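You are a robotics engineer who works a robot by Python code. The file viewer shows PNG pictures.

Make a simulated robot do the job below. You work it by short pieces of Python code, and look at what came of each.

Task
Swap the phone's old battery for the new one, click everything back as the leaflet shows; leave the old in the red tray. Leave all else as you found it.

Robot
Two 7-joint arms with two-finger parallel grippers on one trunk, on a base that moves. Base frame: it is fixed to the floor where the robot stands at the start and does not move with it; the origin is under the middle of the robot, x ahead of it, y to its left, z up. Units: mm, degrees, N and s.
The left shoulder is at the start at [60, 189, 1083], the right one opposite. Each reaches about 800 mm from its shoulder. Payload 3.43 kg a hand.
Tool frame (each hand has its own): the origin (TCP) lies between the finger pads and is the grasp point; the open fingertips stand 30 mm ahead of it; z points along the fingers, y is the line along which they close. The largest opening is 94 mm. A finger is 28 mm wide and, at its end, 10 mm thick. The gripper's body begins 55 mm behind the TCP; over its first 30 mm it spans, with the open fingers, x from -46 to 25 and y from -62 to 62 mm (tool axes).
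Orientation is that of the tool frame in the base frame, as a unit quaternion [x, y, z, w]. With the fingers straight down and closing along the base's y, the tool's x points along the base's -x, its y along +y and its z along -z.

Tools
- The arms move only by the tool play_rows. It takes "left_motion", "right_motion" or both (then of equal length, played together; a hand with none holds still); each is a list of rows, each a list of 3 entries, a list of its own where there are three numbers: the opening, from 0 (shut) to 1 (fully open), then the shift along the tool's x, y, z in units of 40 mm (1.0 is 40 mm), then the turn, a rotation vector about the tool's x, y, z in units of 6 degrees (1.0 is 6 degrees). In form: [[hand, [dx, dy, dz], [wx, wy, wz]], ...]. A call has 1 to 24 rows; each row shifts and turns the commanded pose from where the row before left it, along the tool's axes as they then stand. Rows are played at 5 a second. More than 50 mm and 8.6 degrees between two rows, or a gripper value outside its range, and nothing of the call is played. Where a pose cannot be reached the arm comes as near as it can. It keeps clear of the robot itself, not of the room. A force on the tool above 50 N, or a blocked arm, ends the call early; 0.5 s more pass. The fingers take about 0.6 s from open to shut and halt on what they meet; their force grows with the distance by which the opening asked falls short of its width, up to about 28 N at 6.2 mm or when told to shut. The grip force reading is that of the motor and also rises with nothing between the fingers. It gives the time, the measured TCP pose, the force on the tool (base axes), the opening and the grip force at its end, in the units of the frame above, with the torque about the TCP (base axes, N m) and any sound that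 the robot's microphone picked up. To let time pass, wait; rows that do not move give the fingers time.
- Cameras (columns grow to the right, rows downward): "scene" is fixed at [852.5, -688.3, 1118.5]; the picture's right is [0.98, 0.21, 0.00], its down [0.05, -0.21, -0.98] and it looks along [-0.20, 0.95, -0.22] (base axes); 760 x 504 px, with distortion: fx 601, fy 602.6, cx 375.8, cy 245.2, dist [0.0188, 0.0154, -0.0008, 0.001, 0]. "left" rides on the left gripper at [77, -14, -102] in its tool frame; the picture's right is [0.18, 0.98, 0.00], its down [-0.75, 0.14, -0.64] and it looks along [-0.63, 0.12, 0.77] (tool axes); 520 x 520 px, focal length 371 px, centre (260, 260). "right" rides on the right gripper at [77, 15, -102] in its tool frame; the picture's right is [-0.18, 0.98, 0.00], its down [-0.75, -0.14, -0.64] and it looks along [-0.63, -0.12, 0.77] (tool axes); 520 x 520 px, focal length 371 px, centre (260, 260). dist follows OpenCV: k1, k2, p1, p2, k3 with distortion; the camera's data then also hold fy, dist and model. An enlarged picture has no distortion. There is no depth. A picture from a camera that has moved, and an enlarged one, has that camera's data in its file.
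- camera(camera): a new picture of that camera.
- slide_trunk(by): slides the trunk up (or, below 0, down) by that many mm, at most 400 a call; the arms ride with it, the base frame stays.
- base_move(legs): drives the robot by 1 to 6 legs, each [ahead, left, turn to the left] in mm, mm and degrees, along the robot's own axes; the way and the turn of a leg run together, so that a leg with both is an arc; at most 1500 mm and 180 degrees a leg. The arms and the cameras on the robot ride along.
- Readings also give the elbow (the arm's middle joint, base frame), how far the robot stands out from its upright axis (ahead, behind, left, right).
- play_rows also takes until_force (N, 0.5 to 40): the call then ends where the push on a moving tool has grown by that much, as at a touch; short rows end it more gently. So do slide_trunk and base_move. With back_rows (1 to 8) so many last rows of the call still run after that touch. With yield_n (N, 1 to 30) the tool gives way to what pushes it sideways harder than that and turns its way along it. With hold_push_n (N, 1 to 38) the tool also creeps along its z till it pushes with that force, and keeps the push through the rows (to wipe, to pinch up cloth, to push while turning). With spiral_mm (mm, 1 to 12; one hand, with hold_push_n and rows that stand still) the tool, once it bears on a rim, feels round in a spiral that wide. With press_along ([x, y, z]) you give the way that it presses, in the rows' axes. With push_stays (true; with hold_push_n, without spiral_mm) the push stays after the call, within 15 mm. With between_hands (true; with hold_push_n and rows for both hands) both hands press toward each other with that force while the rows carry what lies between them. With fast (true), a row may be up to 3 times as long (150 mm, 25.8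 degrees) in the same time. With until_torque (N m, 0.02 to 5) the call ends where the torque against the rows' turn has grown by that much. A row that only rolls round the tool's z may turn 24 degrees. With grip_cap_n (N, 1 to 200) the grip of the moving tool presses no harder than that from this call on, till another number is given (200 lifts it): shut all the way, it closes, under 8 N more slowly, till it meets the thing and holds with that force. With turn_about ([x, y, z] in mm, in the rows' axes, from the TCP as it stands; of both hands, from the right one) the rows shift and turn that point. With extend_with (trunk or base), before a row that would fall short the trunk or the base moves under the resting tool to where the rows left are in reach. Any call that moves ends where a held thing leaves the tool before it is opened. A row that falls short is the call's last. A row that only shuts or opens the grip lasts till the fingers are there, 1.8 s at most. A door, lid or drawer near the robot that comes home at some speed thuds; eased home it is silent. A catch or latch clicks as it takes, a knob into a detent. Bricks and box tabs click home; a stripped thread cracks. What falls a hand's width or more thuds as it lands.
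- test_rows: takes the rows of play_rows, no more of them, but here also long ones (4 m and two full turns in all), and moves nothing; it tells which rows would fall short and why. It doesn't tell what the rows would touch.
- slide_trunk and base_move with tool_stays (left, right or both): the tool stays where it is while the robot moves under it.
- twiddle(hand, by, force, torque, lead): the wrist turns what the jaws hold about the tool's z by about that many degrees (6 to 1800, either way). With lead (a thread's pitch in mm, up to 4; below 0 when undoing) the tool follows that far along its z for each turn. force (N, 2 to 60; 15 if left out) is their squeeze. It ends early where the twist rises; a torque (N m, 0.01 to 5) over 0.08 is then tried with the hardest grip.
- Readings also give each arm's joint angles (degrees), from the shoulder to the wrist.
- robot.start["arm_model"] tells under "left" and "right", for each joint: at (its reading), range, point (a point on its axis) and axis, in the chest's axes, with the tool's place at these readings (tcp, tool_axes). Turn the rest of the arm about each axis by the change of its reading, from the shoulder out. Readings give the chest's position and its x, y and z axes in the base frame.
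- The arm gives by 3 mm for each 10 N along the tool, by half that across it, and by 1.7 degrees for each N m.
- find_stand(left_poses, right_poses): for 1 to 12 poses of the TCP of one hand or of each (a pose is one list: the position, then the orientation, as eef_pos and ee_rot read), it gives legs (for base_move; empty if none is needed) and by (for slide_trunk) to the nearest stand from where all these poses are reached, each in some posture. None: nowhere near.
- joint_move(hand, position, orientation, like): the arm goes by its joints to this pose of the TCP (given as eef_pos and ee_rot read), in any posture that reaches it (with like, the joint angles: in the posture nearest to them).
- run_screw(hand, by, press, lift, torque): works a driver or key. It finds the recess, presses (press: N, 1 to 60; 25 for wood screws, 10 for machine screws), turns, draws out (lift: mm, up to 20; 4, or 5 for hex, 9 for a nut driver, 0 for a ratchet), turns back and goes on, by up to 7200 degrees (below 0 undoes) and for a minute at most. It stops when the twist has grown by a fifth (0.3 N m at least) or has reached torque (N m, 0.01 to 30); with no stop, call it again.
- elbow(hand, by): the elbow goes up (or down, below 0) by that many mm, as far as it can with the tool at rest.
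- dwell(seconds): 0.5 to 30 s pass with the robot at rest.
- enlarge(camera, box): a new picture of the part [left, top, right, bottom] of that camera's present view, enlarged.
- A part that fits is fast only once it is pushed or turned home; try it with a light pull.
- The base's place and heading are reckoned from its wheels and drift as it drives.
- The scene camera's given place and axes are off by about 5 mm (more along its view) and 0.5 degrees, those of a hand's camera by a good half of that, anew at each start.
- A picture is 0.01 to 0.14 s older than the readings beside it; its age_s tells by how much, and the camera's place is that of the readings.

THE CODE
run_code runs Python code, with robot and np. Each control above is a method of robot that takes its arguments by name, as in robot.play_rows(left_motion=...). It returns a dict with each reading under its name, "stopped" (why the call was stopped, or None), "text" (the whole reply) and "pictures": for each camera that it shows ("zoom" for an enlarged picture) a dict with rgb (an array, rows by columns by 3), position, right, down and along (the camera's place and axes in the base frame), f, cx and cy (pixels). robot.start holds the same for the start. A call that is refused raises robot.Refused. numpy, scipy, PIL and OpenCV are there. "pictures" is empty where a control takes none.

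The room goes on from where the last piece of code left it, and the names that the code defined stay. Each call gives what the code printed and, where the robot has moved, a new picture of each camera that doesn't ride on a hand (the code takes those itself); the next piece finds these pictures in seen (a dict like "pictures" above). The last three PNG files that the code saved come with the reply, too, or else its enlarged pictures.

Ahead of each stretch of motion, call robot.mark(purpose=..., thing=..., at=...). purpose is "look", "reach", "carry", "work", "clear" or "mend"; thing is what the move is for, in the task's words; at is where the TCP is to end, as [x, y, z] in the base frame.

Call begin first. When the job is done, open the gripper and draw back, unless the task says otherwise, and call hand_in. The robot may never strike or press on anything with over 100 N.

Request:
begin()

```text
The code runs in /workdir/runs/start0.
t: 0.0
left_eef_pos: [388.8, 308.2, 952.8]
left_ee_rot: [0.0, 1.0, 0.0, -0.001]
left_contact_force: [-0.3, 0.4, -0.8]
left_ft_torque: [0.0, 0.04, -0.03]
left_finger_gap: 94.0
left_gripper_force: 0.0
left_joint angles: [20.0, 8.5, 29.3, 102.1, 0.0, 40.1, -20.0]
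left_elbow: [200.4, 241.7, 1345.4]
right_eef_pos: [345.0, -57.3, 1050.7]
right_ee_rot: [0.0, 1.0, -0.001, 0.0]
right_contact_force: [0.6, -0.1, 0.1]
right_ft_torque: [-0.01, -0.04, 0.01]
right_finger_gap: 94.1
right_gripper_force: 0.0
right_joint angles: [-24.7, 0.5, 13.4, 111.9, 0.0, 54.1, 24.7]
right_elbow: [128.8, -156.2, 1389.3]
trunk travel left (down, up): [-655.0, 335.0]
robot x, y, heading: [-2.3, -0.1, -0.2]
stands out: [441.0, 230.0, 371.0, 275.0]
chest position: [1.1, 0.1, 1082.7]
chest axes: [[1.0, 0.0, -0.001], [0.0, 1.0, -0.0006], [0.001, 0.0006, 1.0]]
at 0 s; pictures: scene
```

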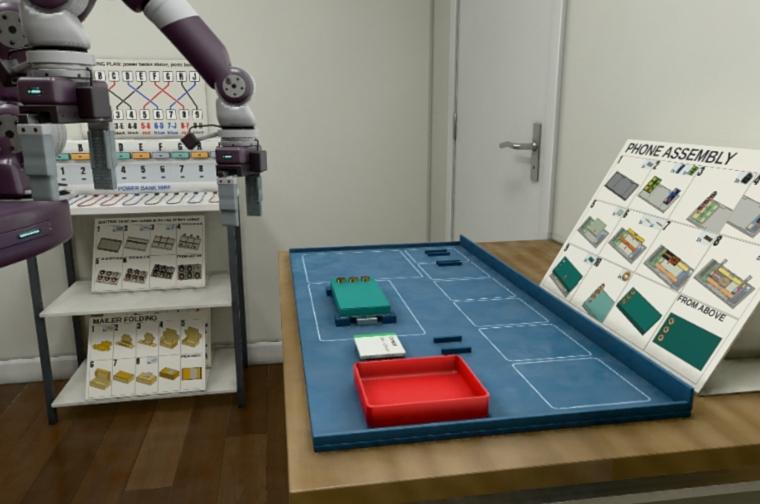

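```python
from PIL import Image
print(robot.start.keys())
print(robot.start['arm_model'])
def save(p,name):
    Image.fromarray(p['rgb']).save(name)
r=robot.enlarge(camera='scene',box=[530,130,760,400])
p=r['pictures']['zoom'];print({k:v for k,v in p.items() if k!='rgb'},p['rgb'].shape)
save(p,'leaf.png')
r=robot.enlarge(camera='scene',box=[300,250,440,380]);save(r['pictures']['zoom'],'phone.png')
r=robot.enlarge(camera='scene',box=[280,220,520,440]);save(r['pictures']['zoom'],'all.png')
```

```text
dict_keys(['stopped', 'text', 't', 'left_eef_pos', 'left_ee_rot', 'left_contact_force', 'left_ft_torque', 'left_finger_gap', 'left_gripper_force', 'left_joint angles', 'left_elbow', 'right_eef_pos', 'right_ee_rot', 'right_contact_force', 'right_ft_torque', 'right_finger_gap', 'right_gripper_force', 'right_joint angles', 'right_elbow', 'trunk travel left (down, up)', 'robot x, y, heading', 'stands out', 'chest position', 'chest axes', 'pictures', 'arm_model'])
{'left': {'at': [20.0, 8.55, 29.31, 102.09, -0.01, 40.06, -20.0], 'range': [[-129.0, 129.0], [-18.0, 155.0], [-26.0, 95.0], [2.0, 147.0], [-164.0, 164.0], [-115.0, 55.0], [-172.0, 172.0]], 'point': [[59.0, 188.2, -99.4], [58.9, 188.2, 0.6], [80.9, 196.1, 157.6], [198.1, 238.8, 261.8], [275.4, 266.9, 218.0], [386.8, 307.5, 77.3], [386.8, 307.5, 7.3]], 'axis': [[-0.001, -0.0006, 1.0], [-0.342, 0.9397, 0.0002], [-0.342, 0.9397, 0.0002], [-0.342, 0.9397, 0.0002], [-0.6055, -0.2206, 0.7647], [-0.3419, 0.9397, 0.0003], [-0.001, -0.0007, 1.0]], 'slides': [False, False, False, False, False, False, False], 'tcp': [387.0, 307.6, -127.7], 'tool_axes': [[-1.0, 0.0001, -0.001], [0.0001, 1.0, 0.0007], [0.001, 0.0007, -1.0]]}, 'right': {'at': [-24.69, 0.55, 13.43, 111.94, 0.0, 54.08, 24.69], 'range': [[-129.0, 129.0], [-18.0, 155.0],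 [-26.0, 95.0], [2.0, 147.0], [-164.0, 164.0], [-115.0, 55.0], [-172.0, 172.0]], 'point': [[59.0, -189.4, -99.7], [58.9, -189.5, 0.3], [60.1, -189.0, 159.1], [125.4, -159.0, 304.9], [207.6, -121.2, 282.3], [343.0, -58.9, 174.6], [343.1, -58.8, 104.6]], 'axis': [[0.001, 0.0006, -1.0], [-0.4178, 0.9086, 0.0001], [-0.4178, 0.9086, 0.0001], [-0.4178, 0.9086, 0.0001], [0.7364, 0.3387, -0.5857], [-0.4178, 0.9085, 0.0001], [0.0011, 0.0006, -1.0]], 'slides': [False, False, False, False, False, False, False], 'tcp': [343.2, -58.7, -30.4], 'tool_axes': [[-1.0, -0.0001, -0.0011], [-0.0001, 1.0, 0.0006], [0.0011, 0.0006, -1.0]]}}
{'position': array([ 852.5, -688.3, 1118.5]), 'right': array([0.9778, 0.2098, 0.    ]), 'down': array([ 0.0453, -0.211 , -0.9764]), 'along': array([-0.2048,  0.9547, -0.2158]), 'f': 1129.2, 'cx': 23.2, 'cy': 215.0, 'age_s': 0.037} (505, 760, 3)
at 0 s; pictures: leaf.png, phone.png, all.png
```

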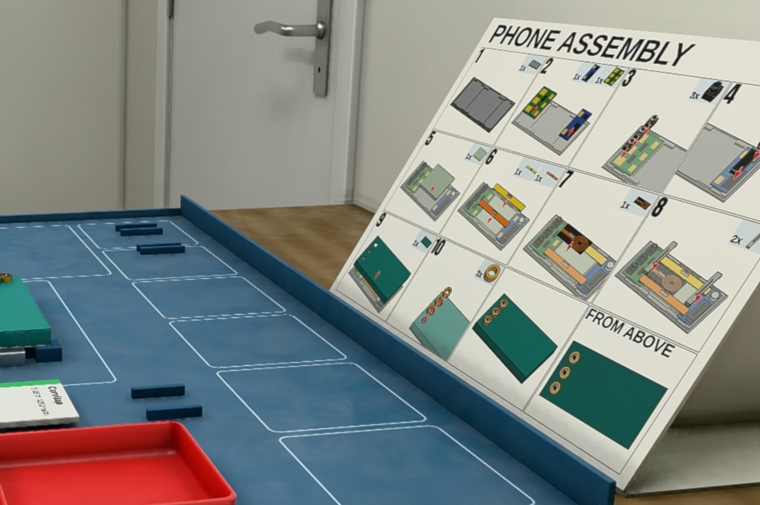

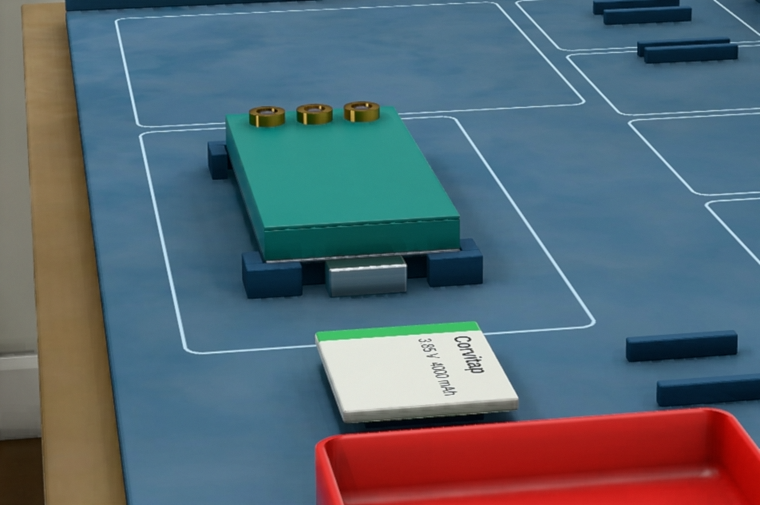

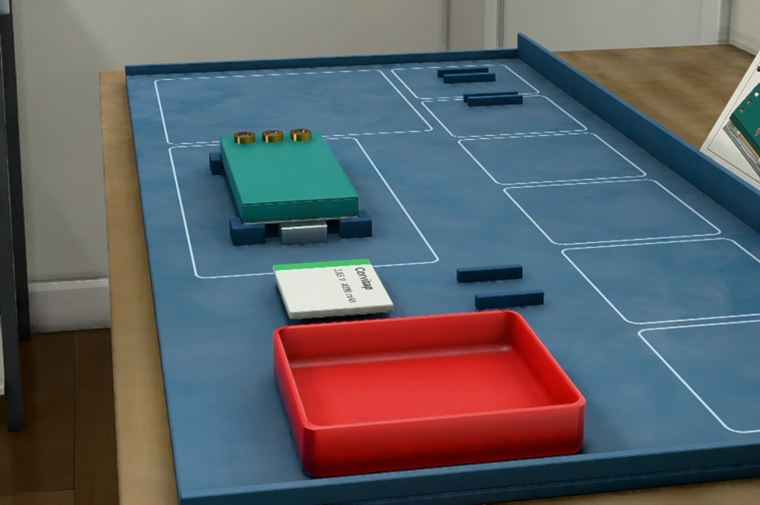

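```python
def zoom(cam,box,name):
    r=robot.enlarge(camera=cam,box=box);p=r['pictures']['zoom'];save(p,name);return p
zoom('scene',[595,150,725,236],'a.png')
zoom('scene',[570,205,700,291],'b.png')
zoom('scene',[640,225,760,305],'c.png')
```

```text
at 0 s; pictures: a.png, b.png, c.png
```

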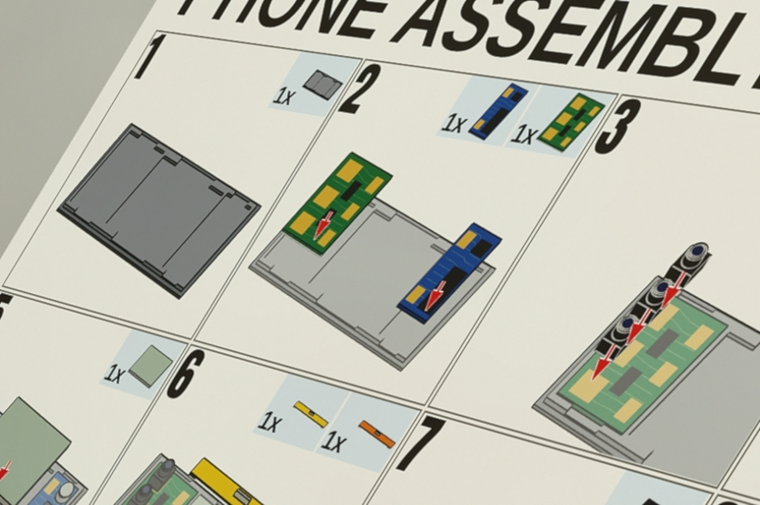

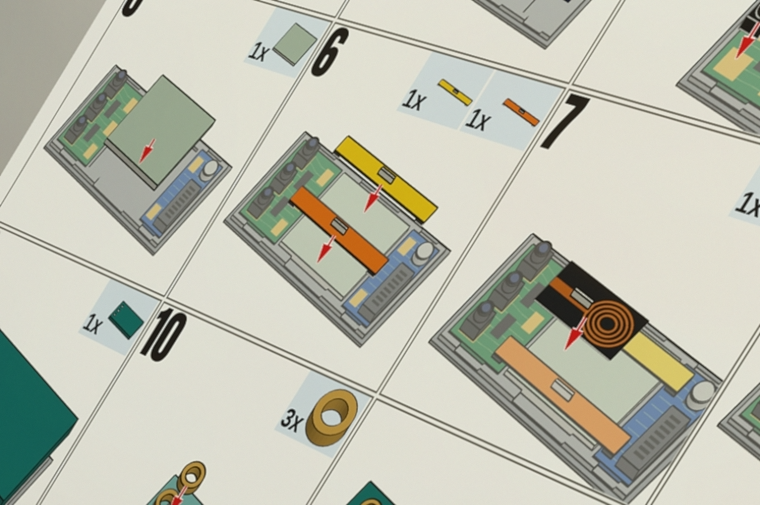

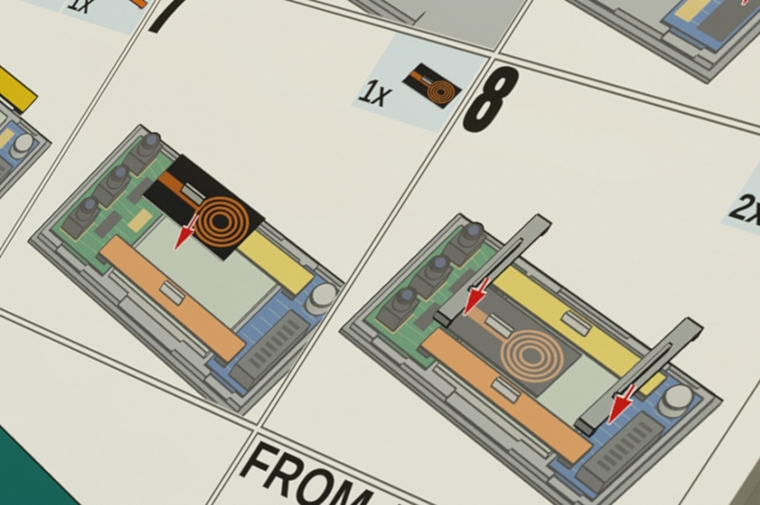

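```python
zoom('scene',[545,250,675,336],'a.png')
for c in ['left','right']:
    p=robot.camera(camera=c)['pictures'][c];save(p,c+'.png');print({k:v for k,v in p.items() if k!='rgb'})
```

```text
{'position': array([ 312.1,  293.5, 1056.5]), 'right': array([-0.1826,  0.9832,  0.0012]), 'down': array([0.7548, 0.1394, 0.641 ]), 'along': array([ 0.63  ,  0.118 , -0.7676]), 'f': 370.7, 'cx': 260.0, 'cy': 260.0, 'age_s': 0.021}
{'position': array([ 269.2,  -42. , 1152.8]), 'right': array([ 1.851e-01,  9.827e-01, -4.000e-04]), 'down': array([ 0.7541, -0.1419,  0.6412]), 'along': array([ 0.6301, -0.119 , -0.7673]), 'f': 370.7, 'cx': 260.0, 'cy': 260.0, 'age_s': 0.047}
at 0 s; pictures: a.png, left.png, right.png
```

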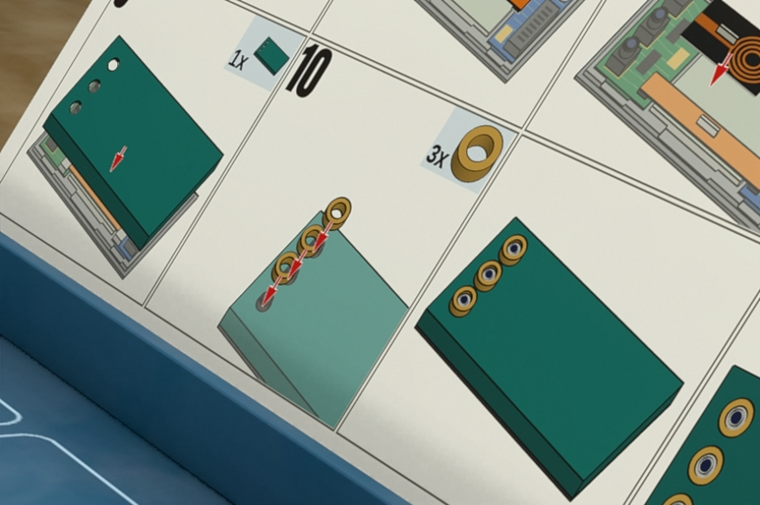

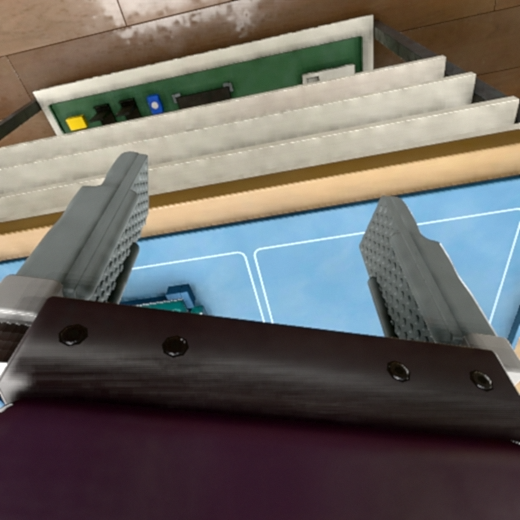

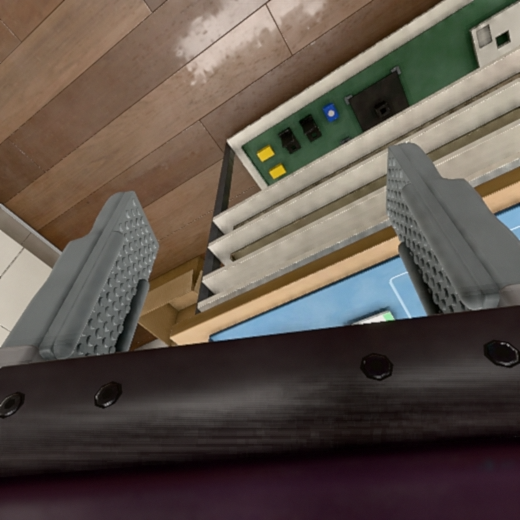

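```python
import cv2
from scipy.spatial.transform import Rotation as Rot
def ray(p,u,v):
    if 'dist' in p and p.get('dist') is not None:
        K=np.array([[p['f'],0,p['cx']],[0,p.get('fy',p['f']),p['cy']],[0,0,1]])
        x,y=cv2.undistortPoints(np.array([[[u,v]]],float),K,np.array(p['dist'],float))[0,0]
    else:
        x=(u-p['cx'])/p['f'];y=(v-p['cy'])/p.get('fy',p['f'])
    d=np.array(p['along'])+x*np.array(p['right'])+y*np.array(p['down'])
    return np.array(p['position'],float),d/np.linalg.norm(d)
def onz(p,u,v,z):
    o,d=ray(p,u,v);return o+d*(z-o[2])/d[2]
def proj(p,X):
    X=np.array(X,float)-p['position'];zz=X@p['along']
    return np.array([p['cx']+p['f']*(X@p['right'])/zz,p['cy']+p.get('fy',p['f'])*(X@p['down'])/zz])
def tri(*obs):
    A=np.zeros((3,3));b=np.zeros(3)
    R=[ray(*o) for o in obs]
    for o,d in R:
        M=np.eye(3)-np.outer(d,d);A+=M;b+=M@o
    X=np.linalg.solve(A,b)
    return X,[np.linalg.norm(np.cross(X-o,d)) for o,d in R]
print({k:v for k,v in robot.start['pictures']['scene'].items() if k!='rgb'})
zl=zoom('left',[100,220,300,350],'a.png')
zr=zoom('right',[190,230,450,400],'b.png')
zs=zoom('scene',[305,262,415,335],'c.png')
for z in (zl,zr,zs): print({k:v for k,v in z.items() if k!='rgb'},z['rgb'].shape)
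```

```text
{'position': array([ 852.5, -688.3, 1118.5]), 'right': array([0.9778, 0.2098, 0.    ]), 'down': array([ 0.0453, -0.211 , -0.9764]), 'along': array([-0.2048,  0.9547, -0.2158]), 'f': 601.0, 'cx': 375.8, 'cy': 245.2, 'fy': 602.6, 'dist': array([ 0.0188,  0.0154, -0.0008,  0.001 ,  0.    ]), 'model': 'radial', 'age_s': 0.037}
{'position': array([ 312.1,  293.5, 1056.5]), 'right': array([-0.1826,  0.9832,  0.0012]), 'down': array([0.7548, 0.1394, 0.641 ]), 'along': array([ 0.63  ,  0.118 , -0.7676]), 'f': 963.9, 'cx': 416.0, 'cy': 195.0, 'age_s': 0.021} (520, 520, 3)
{'position': array([ 269.2,  -42. , 1152.8]), 'right': array([ 1.851e-01,  9.827e-01, -4.000e-04]), 'down': array([ 0.7541, -0.1419,  0.6412]), 'along': array([ 0.6301, -0.119 , -0.7673]), 'f': 741.4, 'cx': 140.0, 'cy': 150.0, 'age_s': 0.047} (520, 520, 3)
{'position': array([ 852.5, -688.3, 1118.5]), 'right': array([0.9778, 0.2098, 0.    ]), 'down': array([ 0.0453, -0.211 , -0.9764]), 'along': array([-0.2048,  0.9547, -0.2158]), 'f': 4150.6, 'cx': 489.1, 'cy': -114.7, 'age_s': 0.037} (505, 760, 3)
at 0 s; pictures: a.png, b.png, c.png
```

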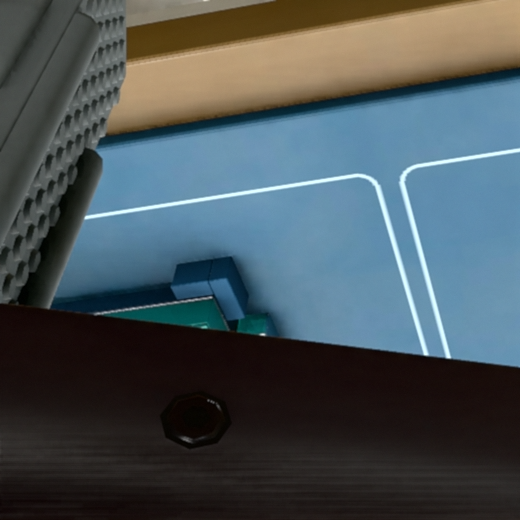

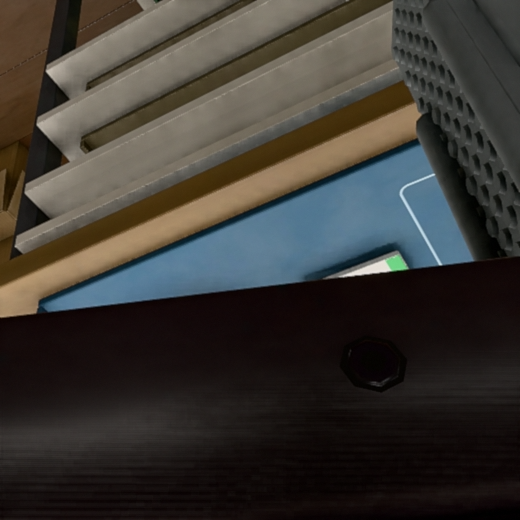

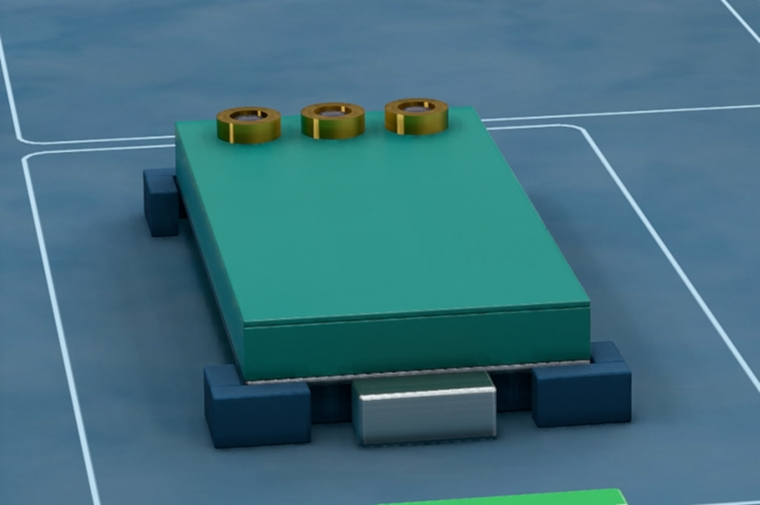

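```python
print(tri((zl,377,172),(zs,21,153)))
print(tri((zl,400,168),(zs,19,144)))
zp=zoom('scene',[300,250,440,380],'a.png')
print(tri((zr,397,188),(zp,186,353)))
print('batt corner',tri((zr,398,251),(zp,315,333)))
print('cover corner',tri((zl,213,299),(zs,176,123)))
```

```text
(array([508.43915739, 317.91408177, 811.29316092]), [np.float64(2.0345054052330878), np.float64(2.034505405233052)])
(array([505.42028344, 325.04504119, 811.49482979]), [np.float64(2.155554601143698), np.float64(2.155554601143735)])
(array([612.8716292 ,  58.91983864, 810.01476697]), [np.float64(1.3334515923026464), np.float64(1.333451592302706)])
batt corner (array([660.11622861,  58.32757485, 821.2508599 ]), [np.float64(1.623829636287242), np.float64(1.6238296362873526)])
cover corner (array([561.70125988, 271.76061094, 832.07050099]), [np.float64(6.448682904483335), np.float64(6.44868290448344)])
at 0 s; pictures: a.png
```

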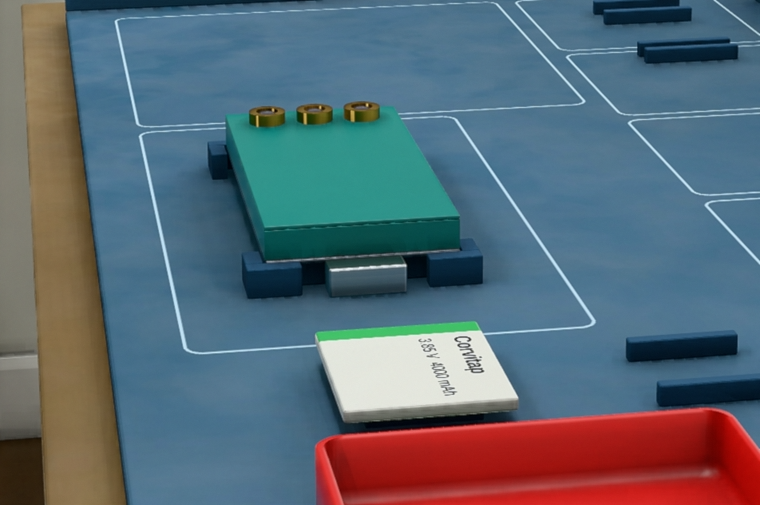

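```python
ZM=811.
za=zoom('scene',[280,220,710,460],'a.png')
th=np.radians(22.0)
U=np.array([np.cos(th),np.sin(th),0]);V=np.array([-np.sin(th),np.cos(th),0])
def toUV(X): return np.array([X@U,X@V,X[2]])
def fromUV(u,v,z): return u*U+v*V+np.array([0,0,z])
def rect(p,z,ur,vr,s,name=None,grid=None):
    # picture: up = +U (ahead), left = +V
    H=int((ur[1]-ur[0])*s);W=int((vr[1]-vr[0])*s)
    uu=ur[1]-(np.arange(H)+.5)/s;vv=vr[1]-(np.arange(W)+.5)/s
    X=uu[:,None,None]*U+vv[None,:,None]*V+np.array([0,0,z])-p['position']
    zz=X@p['along']
    mx=p['cx']+p['f']*(X@p['right'])/zz-0.5;my=p['cy']+p['f']*(X@p['down'])/zz-0.5
    im=cv2.remap(p['rgb'],mx.astype('f'),my.astype('f'),cv2.INTER_CUBIC)
    im=np.ascontiguousarray(im)
    if grid:
        for u in np.arange(np.ceil(ur[0]/grid)*grid,ur[1],grid):
            y=int(round((ur[1]-u)*s));cv2.line(im,(0,y),(12,y),(255,255,0),1);cv2.putText(im,'%g'%u,(13,y+4),0,0.35,(255,255,0),1)
        for v in np.arange(np.ceil(vr[0]/grid)*grid,vr[1],grid):
            x=int(round((vr[1]-v)*s));cv2.line(im,(x,0),(x,12),(255,255,0),1);cv2.putText(im,'%g'%v,(x-10,23),0,0.35,(255,255,0),1)
        for u in np.arange(np.ceil(ur[0]/grid)*grid,ur[1],grid):
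            for v in np.arange(np.ceil(vr[0]/grid)*grid,vr[1],grid):
                cv2.circle(im,(int(round((vr[1]-v)*s)),int(round((ur[1]-u)*s))),1,(255,0,255),-1)
    if name: Image.fromarray(im).save(name)
    return im
rect(za,ZM,(520,1000),(-480,350),1.2,'b.png',50);
for n,(u,v) in dict(cnl=(244,324),cnr=(590,303),cfl=(176,123),cfr=(473,107),r1=(248,114),r2=(333,110),r3=(416,105)).items():
    print(n,[toUV(onz(zs,u,v,z)).round(1) for z in (835,840,845)])
for n,(u,v) in dict(hl=(213,447),hr=(632,421),m1=(361,445),m2=(496,437),hf=(150,237)).items():
    print(n,toUV(onz(zs,u,v,ZM)).round(1))
```

```text
cnl [array([ 626.5, -113.6,  835. ]), array([ 624.8, -128.5,  840. ]), array([ 623.2, -143.4,  845. ])]
cnr [array([ 702.3, -112.3,  835. ]), array([ 699.3, -127.2,  840. ]), array([ 696.3, -142.1,  845. ])]
cfl [array([627.9,  46.9, 835. ]), array([626.2,  29.2, 840. ]), array([624.5,  11.5, 845. ])]
cfr [array([703.9,  48.9, 835. ]), array([700.9,  31.1, 840. ]), array([697.9,  13.4, 845. ])]
r1 [array([646.7,  52.1, 835. ]), array([644.6,  34.3, 840. ]), array([642.6,  16.5, 845. ])]
r2 [array([668.4,  52.2, 835. ]), array([666. ,  34.4, 840. ]), array([663.6,  16.6, 845. ])]
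r3 [array([689.9,  53.2, 835. ]), array([687.1,  35.4, 840. ]), array([684.4,  17.6, 845. ])]
hl [ 618.5 -122.8  811. ]
hr [ 709.7 -122.2  811. ]
m1 [ 649.7 -126.9  811. ]
m2 [ 678.9 -127.   811. ]
hf [619.2  29.2 811. ]
at 0 s; pictures: a.png, b.png
```

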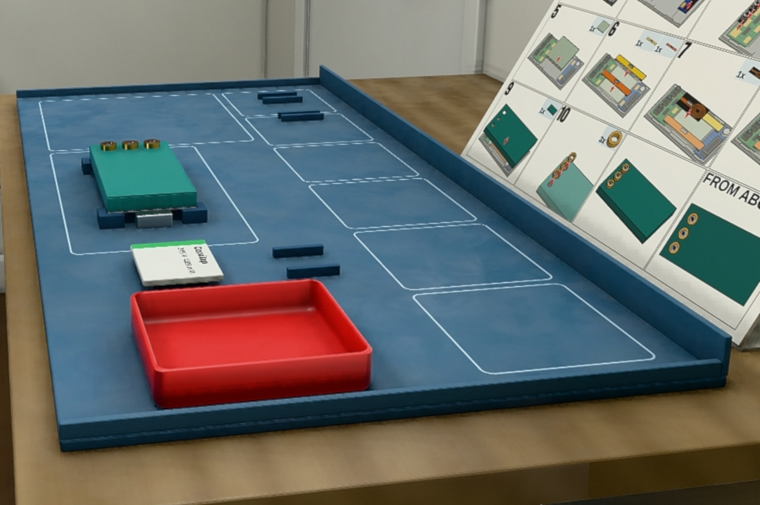

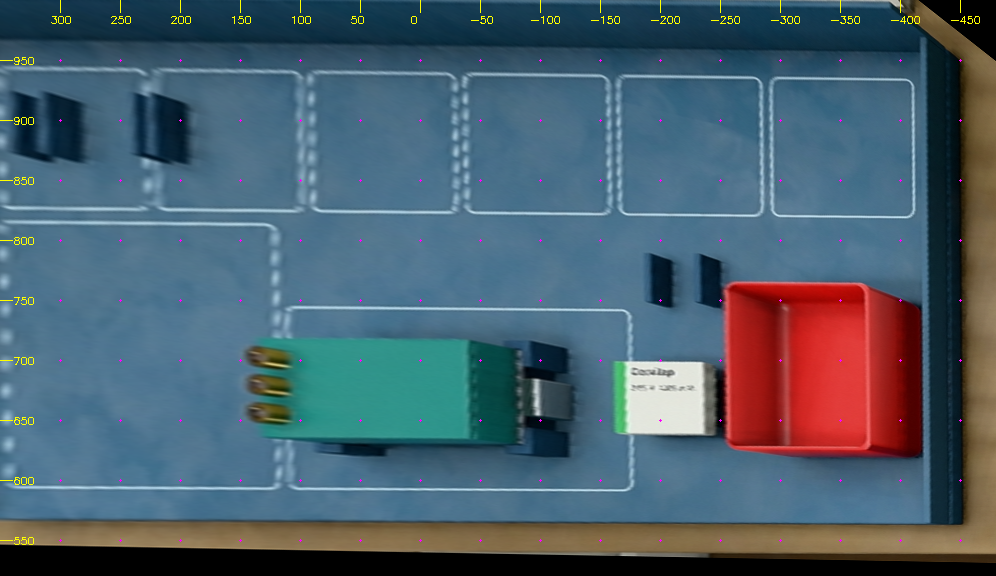

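```python
pl=robot.camera(camera='left')['pictures']['left'];pr=robot.camera(camera='right')['pictures']['right']
print('board corner',tri((pl,34,92),(pr,228,139)))
X,_=tri((pl,34,92),(pr,228,139));print(toUV(X))
for uv in [(34,92),(374,15),(446,57),(476,73),(520,97)]:
    print(uv,[toUV(onz(pl,*uv,z)).round(0) for z in (0,200,400,600)])
for uv in [(228,139),(213,217),(207,247),(203,275),(196,305),(170,335)]:
    print(uv,[toUV(onz(pr,*uv,z)).round(0) for z in (0,200,400,600,800)])
def Rdown(yaw):
    return Rot.from_euler('z',yaw,degrees=True)*Rot.from_quat([0,1,0,0])
def pose(u,v,z,yaw): return list(fromUV(u,v,z))+list(Rdown(22+yaw).as_quat())
Rp=[pose(665,-33,850,0),pose(665,-33,900,90),pose(665,40,900,0),pose(690,-355,900,90),pose(790,-60,850,90)]
Lp=[pose(665,-33,900,-90),pose(690,220,900,-90),pose(690,40,900,0)]
print(robot.find_stand(left_poses=Lp,right_poses=Rp)['text'])
zoom('scene',[0,90,130,230],'a.png');zoom('scene',[170,110,290,240],'b.png');zoom('right',[0,130,520,400],'c.png')
```

```text
board corner (array([ 684.40164911, -218.43721556,   60.02770456]), [np.float64(3.2147117521340536), np.float64(3.2147117521342548)])
[ 552.7381379  -458.9128298    60.02770456]
(34, 92) [array([ 565., -498.,    0.]), array([ 534., -374.,  200.]), array([ 502., -251.,  400.]), array([ 471., -127.,  600.])]
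(374, 15) [array([570., 400.,   0.]), array([538., 354., 200.]), array([505., 307., 400.]), array([473., 261., 600.])]
(446, 57) [array([698., 580.,   0.]), array([642., 499., 200.]), array([585., 419., 400.]), array([528., 339., 600.])]
(476, 73) [array([753., 661.,   0.]), array([686., 565., 200.]), array([619., 469., 400.]), array([552., 374., 600.])]
(520, 97) [array([840., 788.,   0.]), array([756., 668., 200.]), array([673., 549., 400.]), array([590., 429., 600.])]
(228, 139) [array([ 567., -475.,    0.]), array([ 509., -417.,  200.]), array([ 451., -359.,  400.]), array([ 394., -300.,  600.]), array([ 336., -242.,  800.])]
(213, 217) [array([ 777., -695.,    0.]), array([ 682., -598.,  200.]), array([ 588., -502.,  400.]), array([ 494., -406.,  600.]), array([ 400., -310.,  800.])]
(207, 247) [array([ 876., -800.,    0.]), array([ 764., -685.,  200.]), array([ 653., -571.,  400.]), array([ 542., -456.,  600.]), array([ 430., -342.,  800.])]
(203, 275) [array([ 985., -906.,    0.]), array([ 854., -773.,  200.]), array([ 724., -640.,  400.]), array([ 594., -507.,  600.]), array([ 464., -374.,  800.])]
(196, 305) [array([ 1112., -1046.,     0.]), array([ 959., -889.,  200.]), array([ 807., -732.,  400.]), array([ 655., -574.,  600.]), array([ 502., -417.,  800.])]
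(170, 335) [array([ 1209., -1287.,     0.]), array([ 1040., -1088.,   200.]), array([ 871., -889.,  400.]), array([ 702., -690.,  600.]), array([ 532., -491.,  800.])]
legs: [[300.0, 0.0, 0.0], [0.0, 0.0, 30.0]]
by: -100.0
at 0 s; pictures: scene, a.png, b.png, c.png
```

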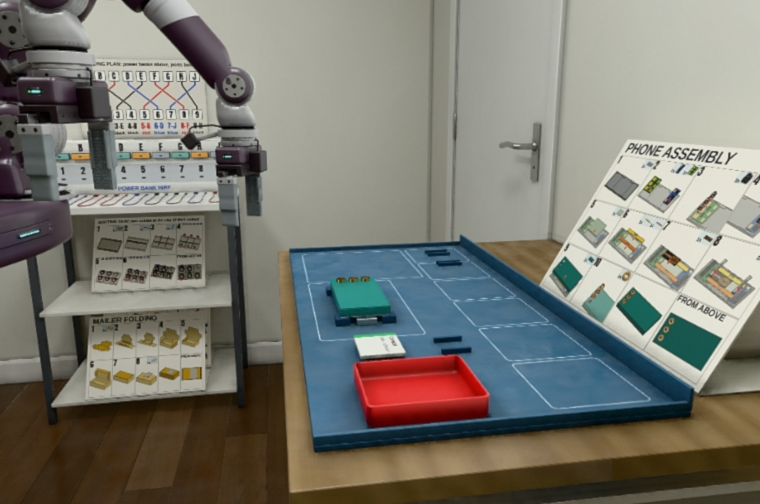

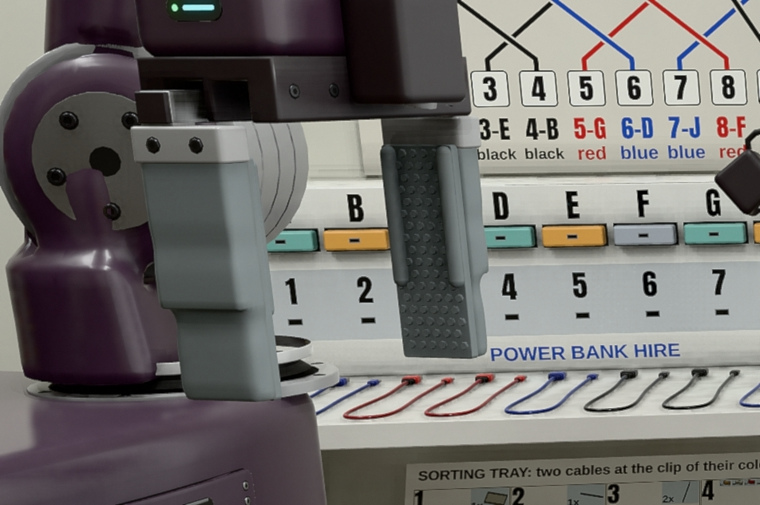

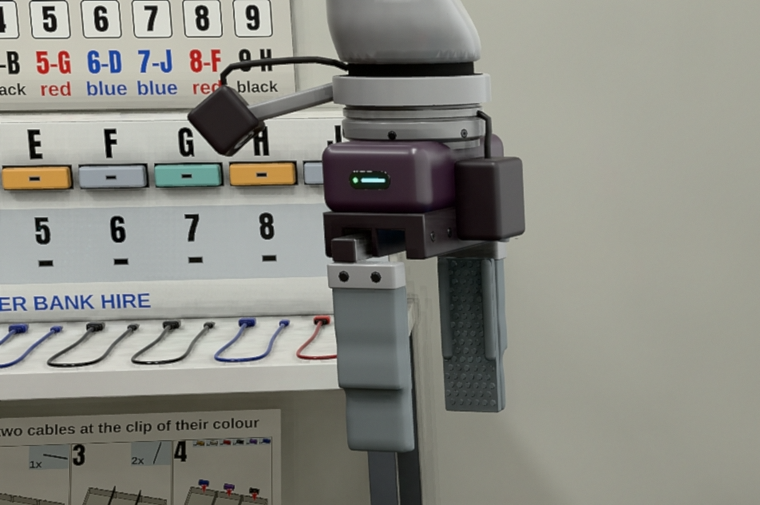

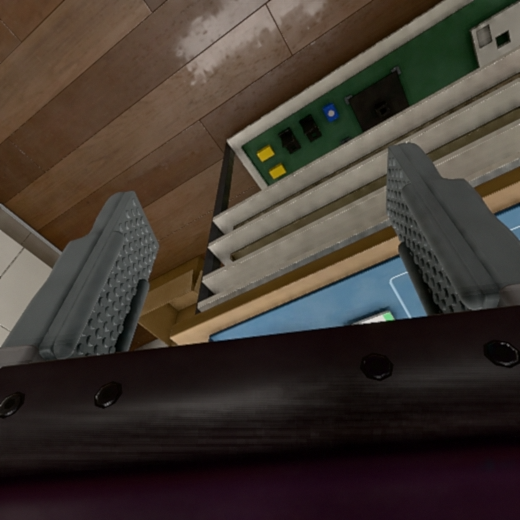

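```python
tgt=fromUV(250,-40,0)[:2]-np.array([-2.3,-0.1]);dth=22.5
a=np.radians(-0.2+dth/2);c,s=np.cos(a),np.sin(a)
leg=np.array([c*tgt[0]+s*tgt[1],-s*tgt[0]+c*tgt[1]])/np.sinc(dth/2/180)
print(leg)
robot.mark(purpose='reach',thing='phone',at=[float(x) for x in fromUV(597,-97,1050)])
last=robot.base_move(legs=[[float(leg[0]),float(leg[1]),dth]])
print(last['text'])
pl=robot.camera(camera='left')['pictures']['left'];pr=robot.camera(camera='right')['pictures']['right']
save(pl,'a.png');save(pr,'b.png')
```

```text
[256.97094027   7.9244761 ]
t: 2.2
left_eef_pos: [486.6, 489.3, 953.0]
left_ee_rot: [-0.193, 0.981, -0.002, -0.002]
left_contact_force: [-0.2, 0.4, -0.2]
left_ft_torque: [-0.02, 0.0, 0.01]
left_finger_gap: 94.0
left_gripper_force: 0.1
left_joint angles: [20.0, 8.6, 29.3, 102.0, 0.0, 40.2, -20.0]
left_elbow: [335.7, 353.8, 1345.1]
right_eef_pos: [585.2, 134.6, 1050.3]
right_ee_rot: [-0.195, 0.981, 0.0, -0.002]
right_contact_force: [0.0, -0.7, 0.4]
right_ft_torque: [-0.01, -0.03, 0.0]
right_finger_gap: 94.1
right_gripper_force: 0.0
right_joint angles: [-24.6, 0.6, 13.4, 111.8, 0.0, 54.2, 24.6]
right_elbow: [422.5, -43.0, 1388.9]
trunk travel left (down, up): [-655.0, 335.0]
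robot x, y, heading: [245.5, 62.0, 22.2]
stands out: [442.0, 251.0, 371.0, 275.0]
chest position: [244.4, 56.5, 1082.5]
chest axes: [[0.9249, 0.3803, -0.0019], [-0.3803, 0.9249, -0.0008], [0.0015, 0.0014, 1.0]]
at 2 s; pictures: scene, a.png, b.png
```

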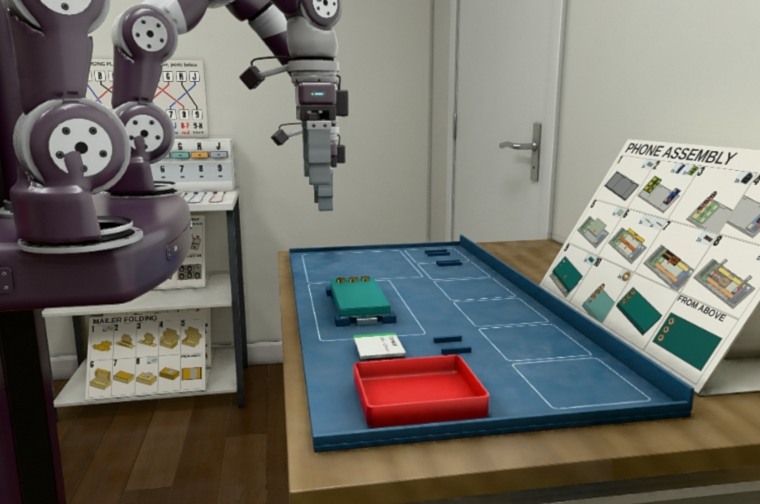

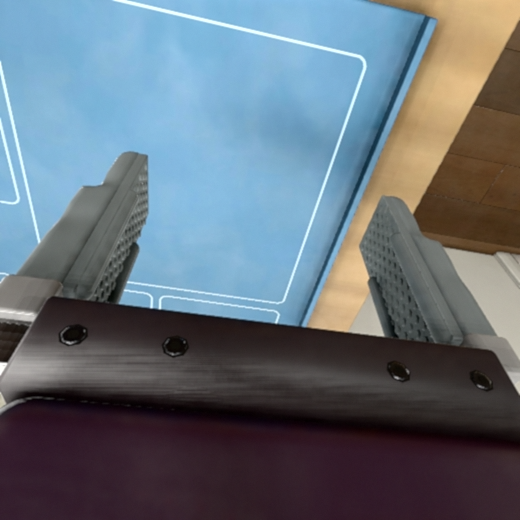

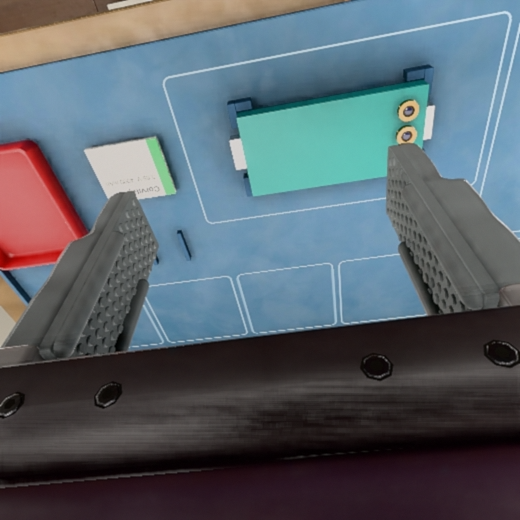

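```python
import pickle
LOG={}
def shot(cam,box,name,key=None):
    if box is None:
        r=robot.camera(camera=cam);p=r['pictures'][cam]
    else:
        r=robot.enlarge(camera=cam,box=box);p=r['pictures']['zoom']
    p=dict(p);p['cam']=cam
    if cam!='scene':
        p['tcp']=np.array(last[cam+'_eef_pos'],float);p['quat']=np.array(last[cam+'_ee_rot'],float)
    if name: save(p,name)
    if key: LOG[key]=p
    return p
print(r.keys())
shot('right',[220,30,450,260],'a.png','R0_phone')
shot('right',[360,60,450,150],'b.png','R0_rings')
shot('right',[70,110,200,240],'c.png','R0_batt')
shot('right',None,None,'R0');shot('left',None,None,'L0')
print(last['right_eef_pos'],last['right_ee_rot'],LOG['R0']['position'],LOG['R0']['along'])
```

```text
dict_keys(['stopped', 'text', '2.30 times; it has an f, cx and cy of its own', 'pictures'])
[585.2, 134.6, 1050.3] [-0.195, 0.981, 0.0, -0.002] [ 508.2  119.5 1151.8] [ 0.6271  0.129  -0.7681]
at 2 s; pictures: a.png, b.png, c.png
```

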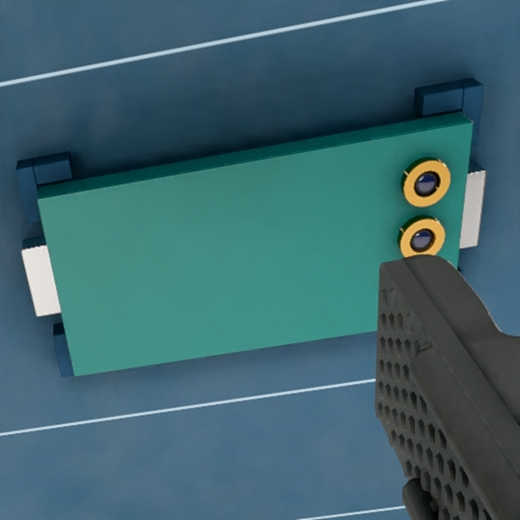

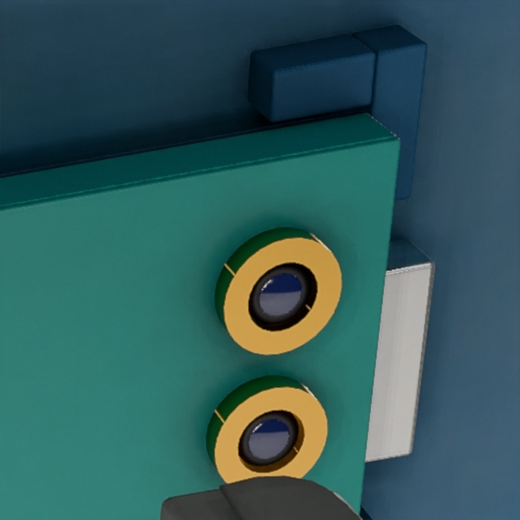

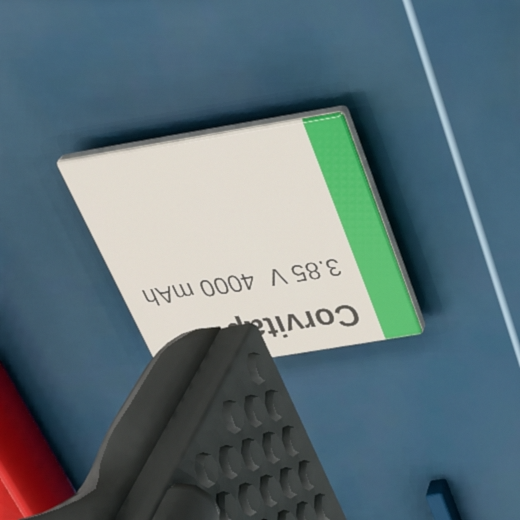

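```python
p=LOG['R0_phone'];q=LOG['R0_rings']
for n,a,b in [('cnl',(p,40,199),(zs,244,323)),('cnr',(p,74,377),(zs,590,302)),('cfl',(q,399,139),(zs,176,123)),('r1',(q,282,296),(zs,248,116)),('r2',(q,271,442),(zs,333,112)),('bnl',(p,38,184),(zs,245,381))]:
    X,e=tri(a,b);print(n,toUV(X).round(1),np.round(e,1))
rect(p,835,(600,730),(-140,80),4,'a.png',10)
print({k:v for k,v in LOG['R0'].items() if k!='rgb'})
shot('scene',[270,95,390,215],'b.png','S1_grip')
shot('left',[60,130,190,260],None,'Lf1');shot('left',[340,170,470,300],None,'Lf2')
Image.fromarray(np.hstack([LOG['Lf1']['rgb'],LOG['Lf2']['rgb']])).save('c.png')
```

```text
cnl [ 622.6 -117.9  835.5] [3.6 3.6]
cnr [ 698.2 -119.8  836.3] [2.9 2.9]
cfl [623.5  37.9 836.4] [3.7 3.7]
r1 [640.   21.9 841.7] [3.5 3.5]
r2 [661.3  21.9 841.6] [3.3 3.3]
bnl [ 621.8 -119.   822.8] [4.3 4.3]
{'position': array([ 508.2,  119.5, 1151.8]), 'right': array([-0.2031,  0.9791, -0.0013]), 'down': array([0.7519, 0.1568, 0.6403]), 'along': array([ 0.6271,  0.129 , -0.7681]), 'f': 370.7, 'cx': 260.0, 'cy': 260.0, 'age_s': 0.033, 'cam': 'right', 'tcp': array([ 585.2,  134.6, 1050.3]), 'quat': array([-0.195,  0.981,  0.   , -0.002])}
at 2 s; pictures: a.png, b.png, c.png
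```

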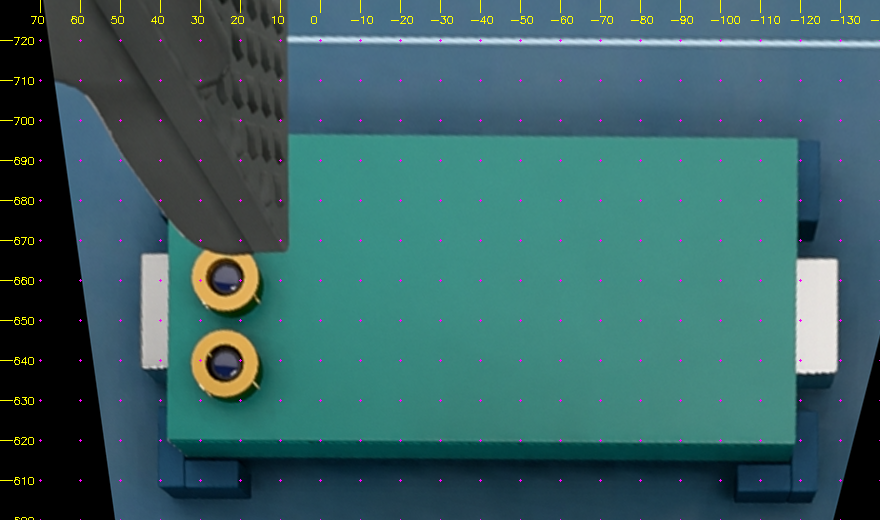

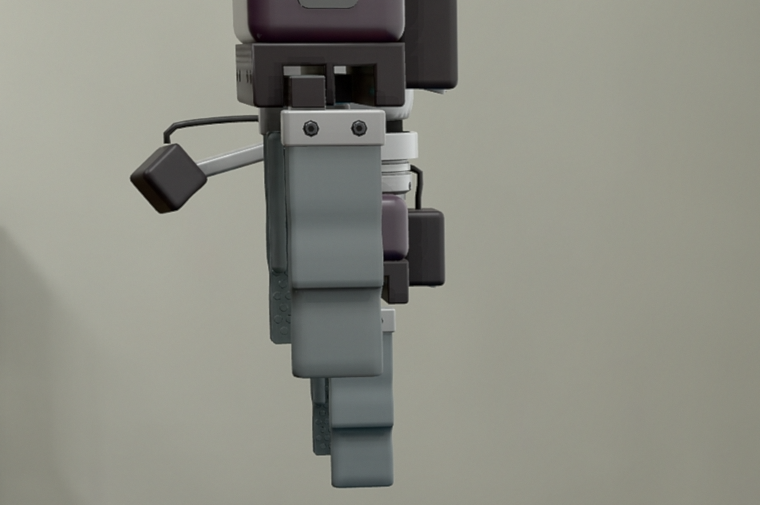

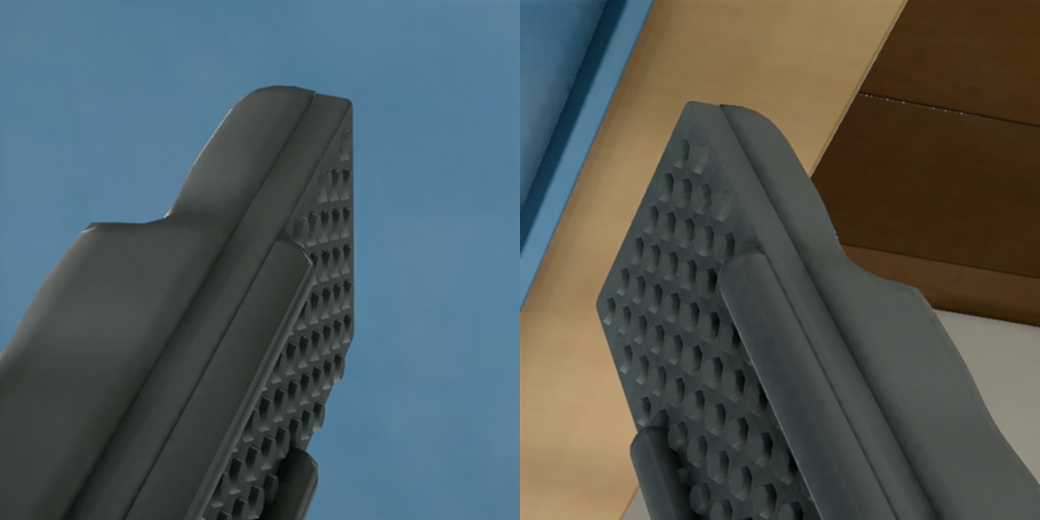

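```python
from scipy.optimize import least_squares
def nominal(cam):
    # camera axes in the tool frame, from the start (tool axes known from arm model)
    return None
shot('right',[70,170,200,300],None,'Rf1');shot('right',[340,120,470,250],None,'Rf2')
Image.fromarray(np.hstack([LOG['Rf1']['rgb'],LOG['Rf2']['rgb']])).save('c.png')
def camR(p): 
    M=np.array([p['right'],p['down'],p['along']]).T
    u,s,vt=np.linalg.svd(M);return u@vt
for cam,k in (('left','L0'),('right','R0')):
    p=LOG[k];Rt=Rot.from_quat(p['quat']).as_matrix()
    print(cam,Rt.T@(p['position']-p['tcp']));print((Rt.T@camR(p)).T.round(4))
for cam,p in (('left',None),):
    for k,uv in (('Lf1',(353,97)),('Lf1',(354,338)),('Lf2',(169,99)),('Lf2',(76,305))):
        p=LOG[k];Rt=Rot.from_quat(p['quat']).as_matrix();o,d=ray(p,*uv);o=Rt.T@(o-p['tcp']);d=Rt.T@d
        print(k,(o+d*(30-o[2])/d[2]).round(2))
```

```text
left [  78.61515339  -13.28955781 -101.89040834]
[[ 0.1857  0.9826 -0.0013]
 [-0.7529  0.1415 -0.6428]
 [-0.6314  0.1203  0.7661]]
right [  77.31880467   15.57499175 -101.1853847 ]
[[-0.1868  0.9824  0.0014]
 [-0.7522 -0.1422 -0.6434]
 [-0.6318 -0.1212  0.7656]]
Lf1 [ 12.99 -43.31  30.  ]
Lf1 [-14.19 -43.34  30.  ]
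Lf2 [12.94 49.66 30.  ]
Lf2 [-13.9   49.76  30.  ]
at 2 s; pictures: c.png
```

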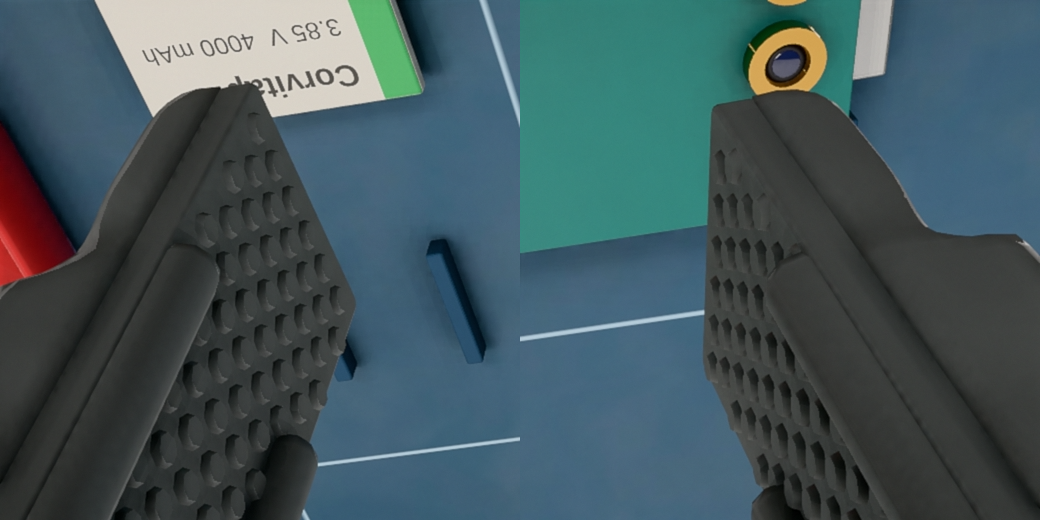

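```python
for k,uv in (('Rf1',(257,82)),('Rf1',(356,304)),('Rf2',(192,105)),('Rf2',(183,370))):
    p=LOG[k];Rt=Rot.from_quat(p['quat']).as_matrix();o,d=ray(p,*uv);o=Rt.T@(o-p['tcp']);d=Rt.T@d
    print(k,(o+d*(30-o[2])/d[2]).round(2))
# ---- motion helpers, in mat axes (U ahead, V left, z up)
RUV=Rot.from_euler('z',22,degrees=True)
def Rtool(yaw): return Rot.from_euler('z',yaw,degrees=True)*Rot.from_quat([0,1,0,0])
def meas(h,r=None):
    r=r or last
    return RUV.inv().apply(r[h+'_eef_pos']),RUV.inv()*Rot.from_quat(r[h+'_ee_rot'])
def yaw_tilt(R):
    M=R.as_matrix();return np.degrees(np.arctan2(-M[1,0],-M[0,0])),np.degrees(M[:2,2])
CMD={h:dict(p=meas(h)[0],R=meas(h)[1],g=1.0) for h in ('left','right')}
def smooth_path(pts,rad):
    pts=[np.array(x,float) for x in pts];out=[pts[0]]
    for i in range(1,len(pts)-1):
        a,b,c=pts[i-1],pts[i],pts[i+1];l1=np.linalg.norm(b-a);l2=np.linalg.norm(c-b)
        if l1<1e-6 or l2<1e-6: out.append(b);continue
        r1=min(rad,l1*0.5);r2=min(rad,l2*0.5)
        s=b+(a-b)/l1*r1;e=b+(c-b)/l2*r2
        for t in np.linspace(0,1,12): out.append((1-t)**2*s+2*t*(1-t)*b+t*t*e)
    out.append(pts[-1]);return np.array(out)
def plan(h,pts,R=None,g=None,n=None,step=30,rad=25,rwin=(0,1),gwin=(0,1),ease=True):
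    c=CMD[h];P=smooth_path([c['p']]+list(pts),rad)
    S=np.r_[0,np.cumsum(np.linalg.norm(np.diff(P,axis=0),axis=1))]
    R=c['R'] if R is None else (Rtool(R) if np.isscalar(R) else R)
    rv=(c['R'].inv()*R).as_rotvec();ang=np.degrees(np.linalg.norm(rv))
    if n is None: n=int(max(np.ceil(S[-1]*(1.3 if ease else 1)/step),np.ceil(ang/8.3/(rwin[1]-rwin[0]))+(1 if ang>9 else 0),1))
    g=c['g'] if g is None else g
    out=[]
    for i in range(1,n+1):
        t=i/n;s=0.5*t+0.5*(3*t*t-2*t**3) if ease else t
        pos=np.array([np.interp(s*S[-1],S,P[:,k]) for k in range(3)])
        a=np.clip((t-rwin[0])/(rwin[1]-rwin[0]),0,1);b=np.clip((t-gwin[0])/(gwin[1]-gwin[0]),0,1)
        out.append((pos,c['R']*Rot.from_rotvec(rv*a),c['g']+(g-c['g'])*b))
    return out
def torows(h,poses):
    p,R=CMD[h]['p'],CMD[h]['R'];rows=[]
    for q,Q,g in poses:
        rows.append([float(np.clip(g,0,1)),[float(x) for x in R.inv().apply(q-p)/40],[float(x) for x in np.degrees((R.inv()*Q).as_rotvec())/6]])
        p,R=q,Q
    return rows
def hold(h,n,g=None):
    c=CMD[h];return [(c['p'].copy(),c['R'],c['g'] if g is None else g)]*n
def status(h):
    p,R=meas(h);y,t=yaw_tilt(R)
    print(h,'t',last['t'],'meas',p.round(1),'cmd',CMD[h]['p'].round(2),'yaw %.2f'%y,'tilt',t.round(2),'F',RUV.inv().apply(last[h+'_contact_force']).round(1),'T',last[h+'_ft_torque'],'gap',last[h+'_finger_gap'],'grip',last[h+'_gripper_force'])
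KNOWN=set(robot.start.keys())
def play(left=None,right=None,test=False,**kw):
    global last
    d={h:x for h,x in (('left',left),('right',right)) if x}
    n=max(len(x) for x in d.values())
    d={h:list(x)+[x[-1]]*(n-len(x)) for h,x in d.items()}
    args={h+'_motion':torows(h,x) for h,x in d.items()}
    if test:
        print(robot.test_rows(**args)['text']);return
    last=robot.play_rows(**args,**kw)
    for h,x in d.items():
        CMD[h]=dict(p=x[-1][0].copy(),R=x[-1][1],g=x[-1][2])
        if last['stopped']:
            print('STOPPED',last['stopped']);CMD[h]['p']=meas(h)[0]
        status(h)
    for line in last['text'].split('\n'):
        if line.split(':')[0] not in KNOWN: print('  >',line)
    return last
def mark(purpose,thing,p): robot.mark(purpose=purpose,thing=thing,at=[float(x) for x in RUV.apply(p)])
for h in CMD: status(h)
L=plan('left',[(639,60,925),(639,23,895)],R=0.2,g=28/94,rad=40)
Rr=plan('right',[(625,-215,985)],R=0.2,g=0.45,n=7)
play(left=L,right=Rr,test=True)
```

```text
Rf1 [ 14.01 -47.79  30.  ]
Rf1 [-14.49 -48.15  30.  ]
Rf2 [13.94 51.19 30.  ]
Rf2 [-15.26  51.17  30.  ]
left t 2.2 meas [634.5 271.4 953. ] cmd [634.46 271.39 953.  ] yaw 0.26 tilt [-0.27 -0.18] F [-0.   0.4 -0.2] T [-0.02, 0.0, 0.01] gap 94.0 grip 0.1
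right t 2.2 meas [ 593.   -94.4 1050.3] cmd [ 593.01  -94.42 1050.3 ] yaw 0.49 tilt [-0.23  0.04] F [-0.3 -0.6  0.4] T [-0.01, -0.03, 0.0] gap 94.1 grip 0.0
every row is in reach
at 2 s; pictures: scene
```

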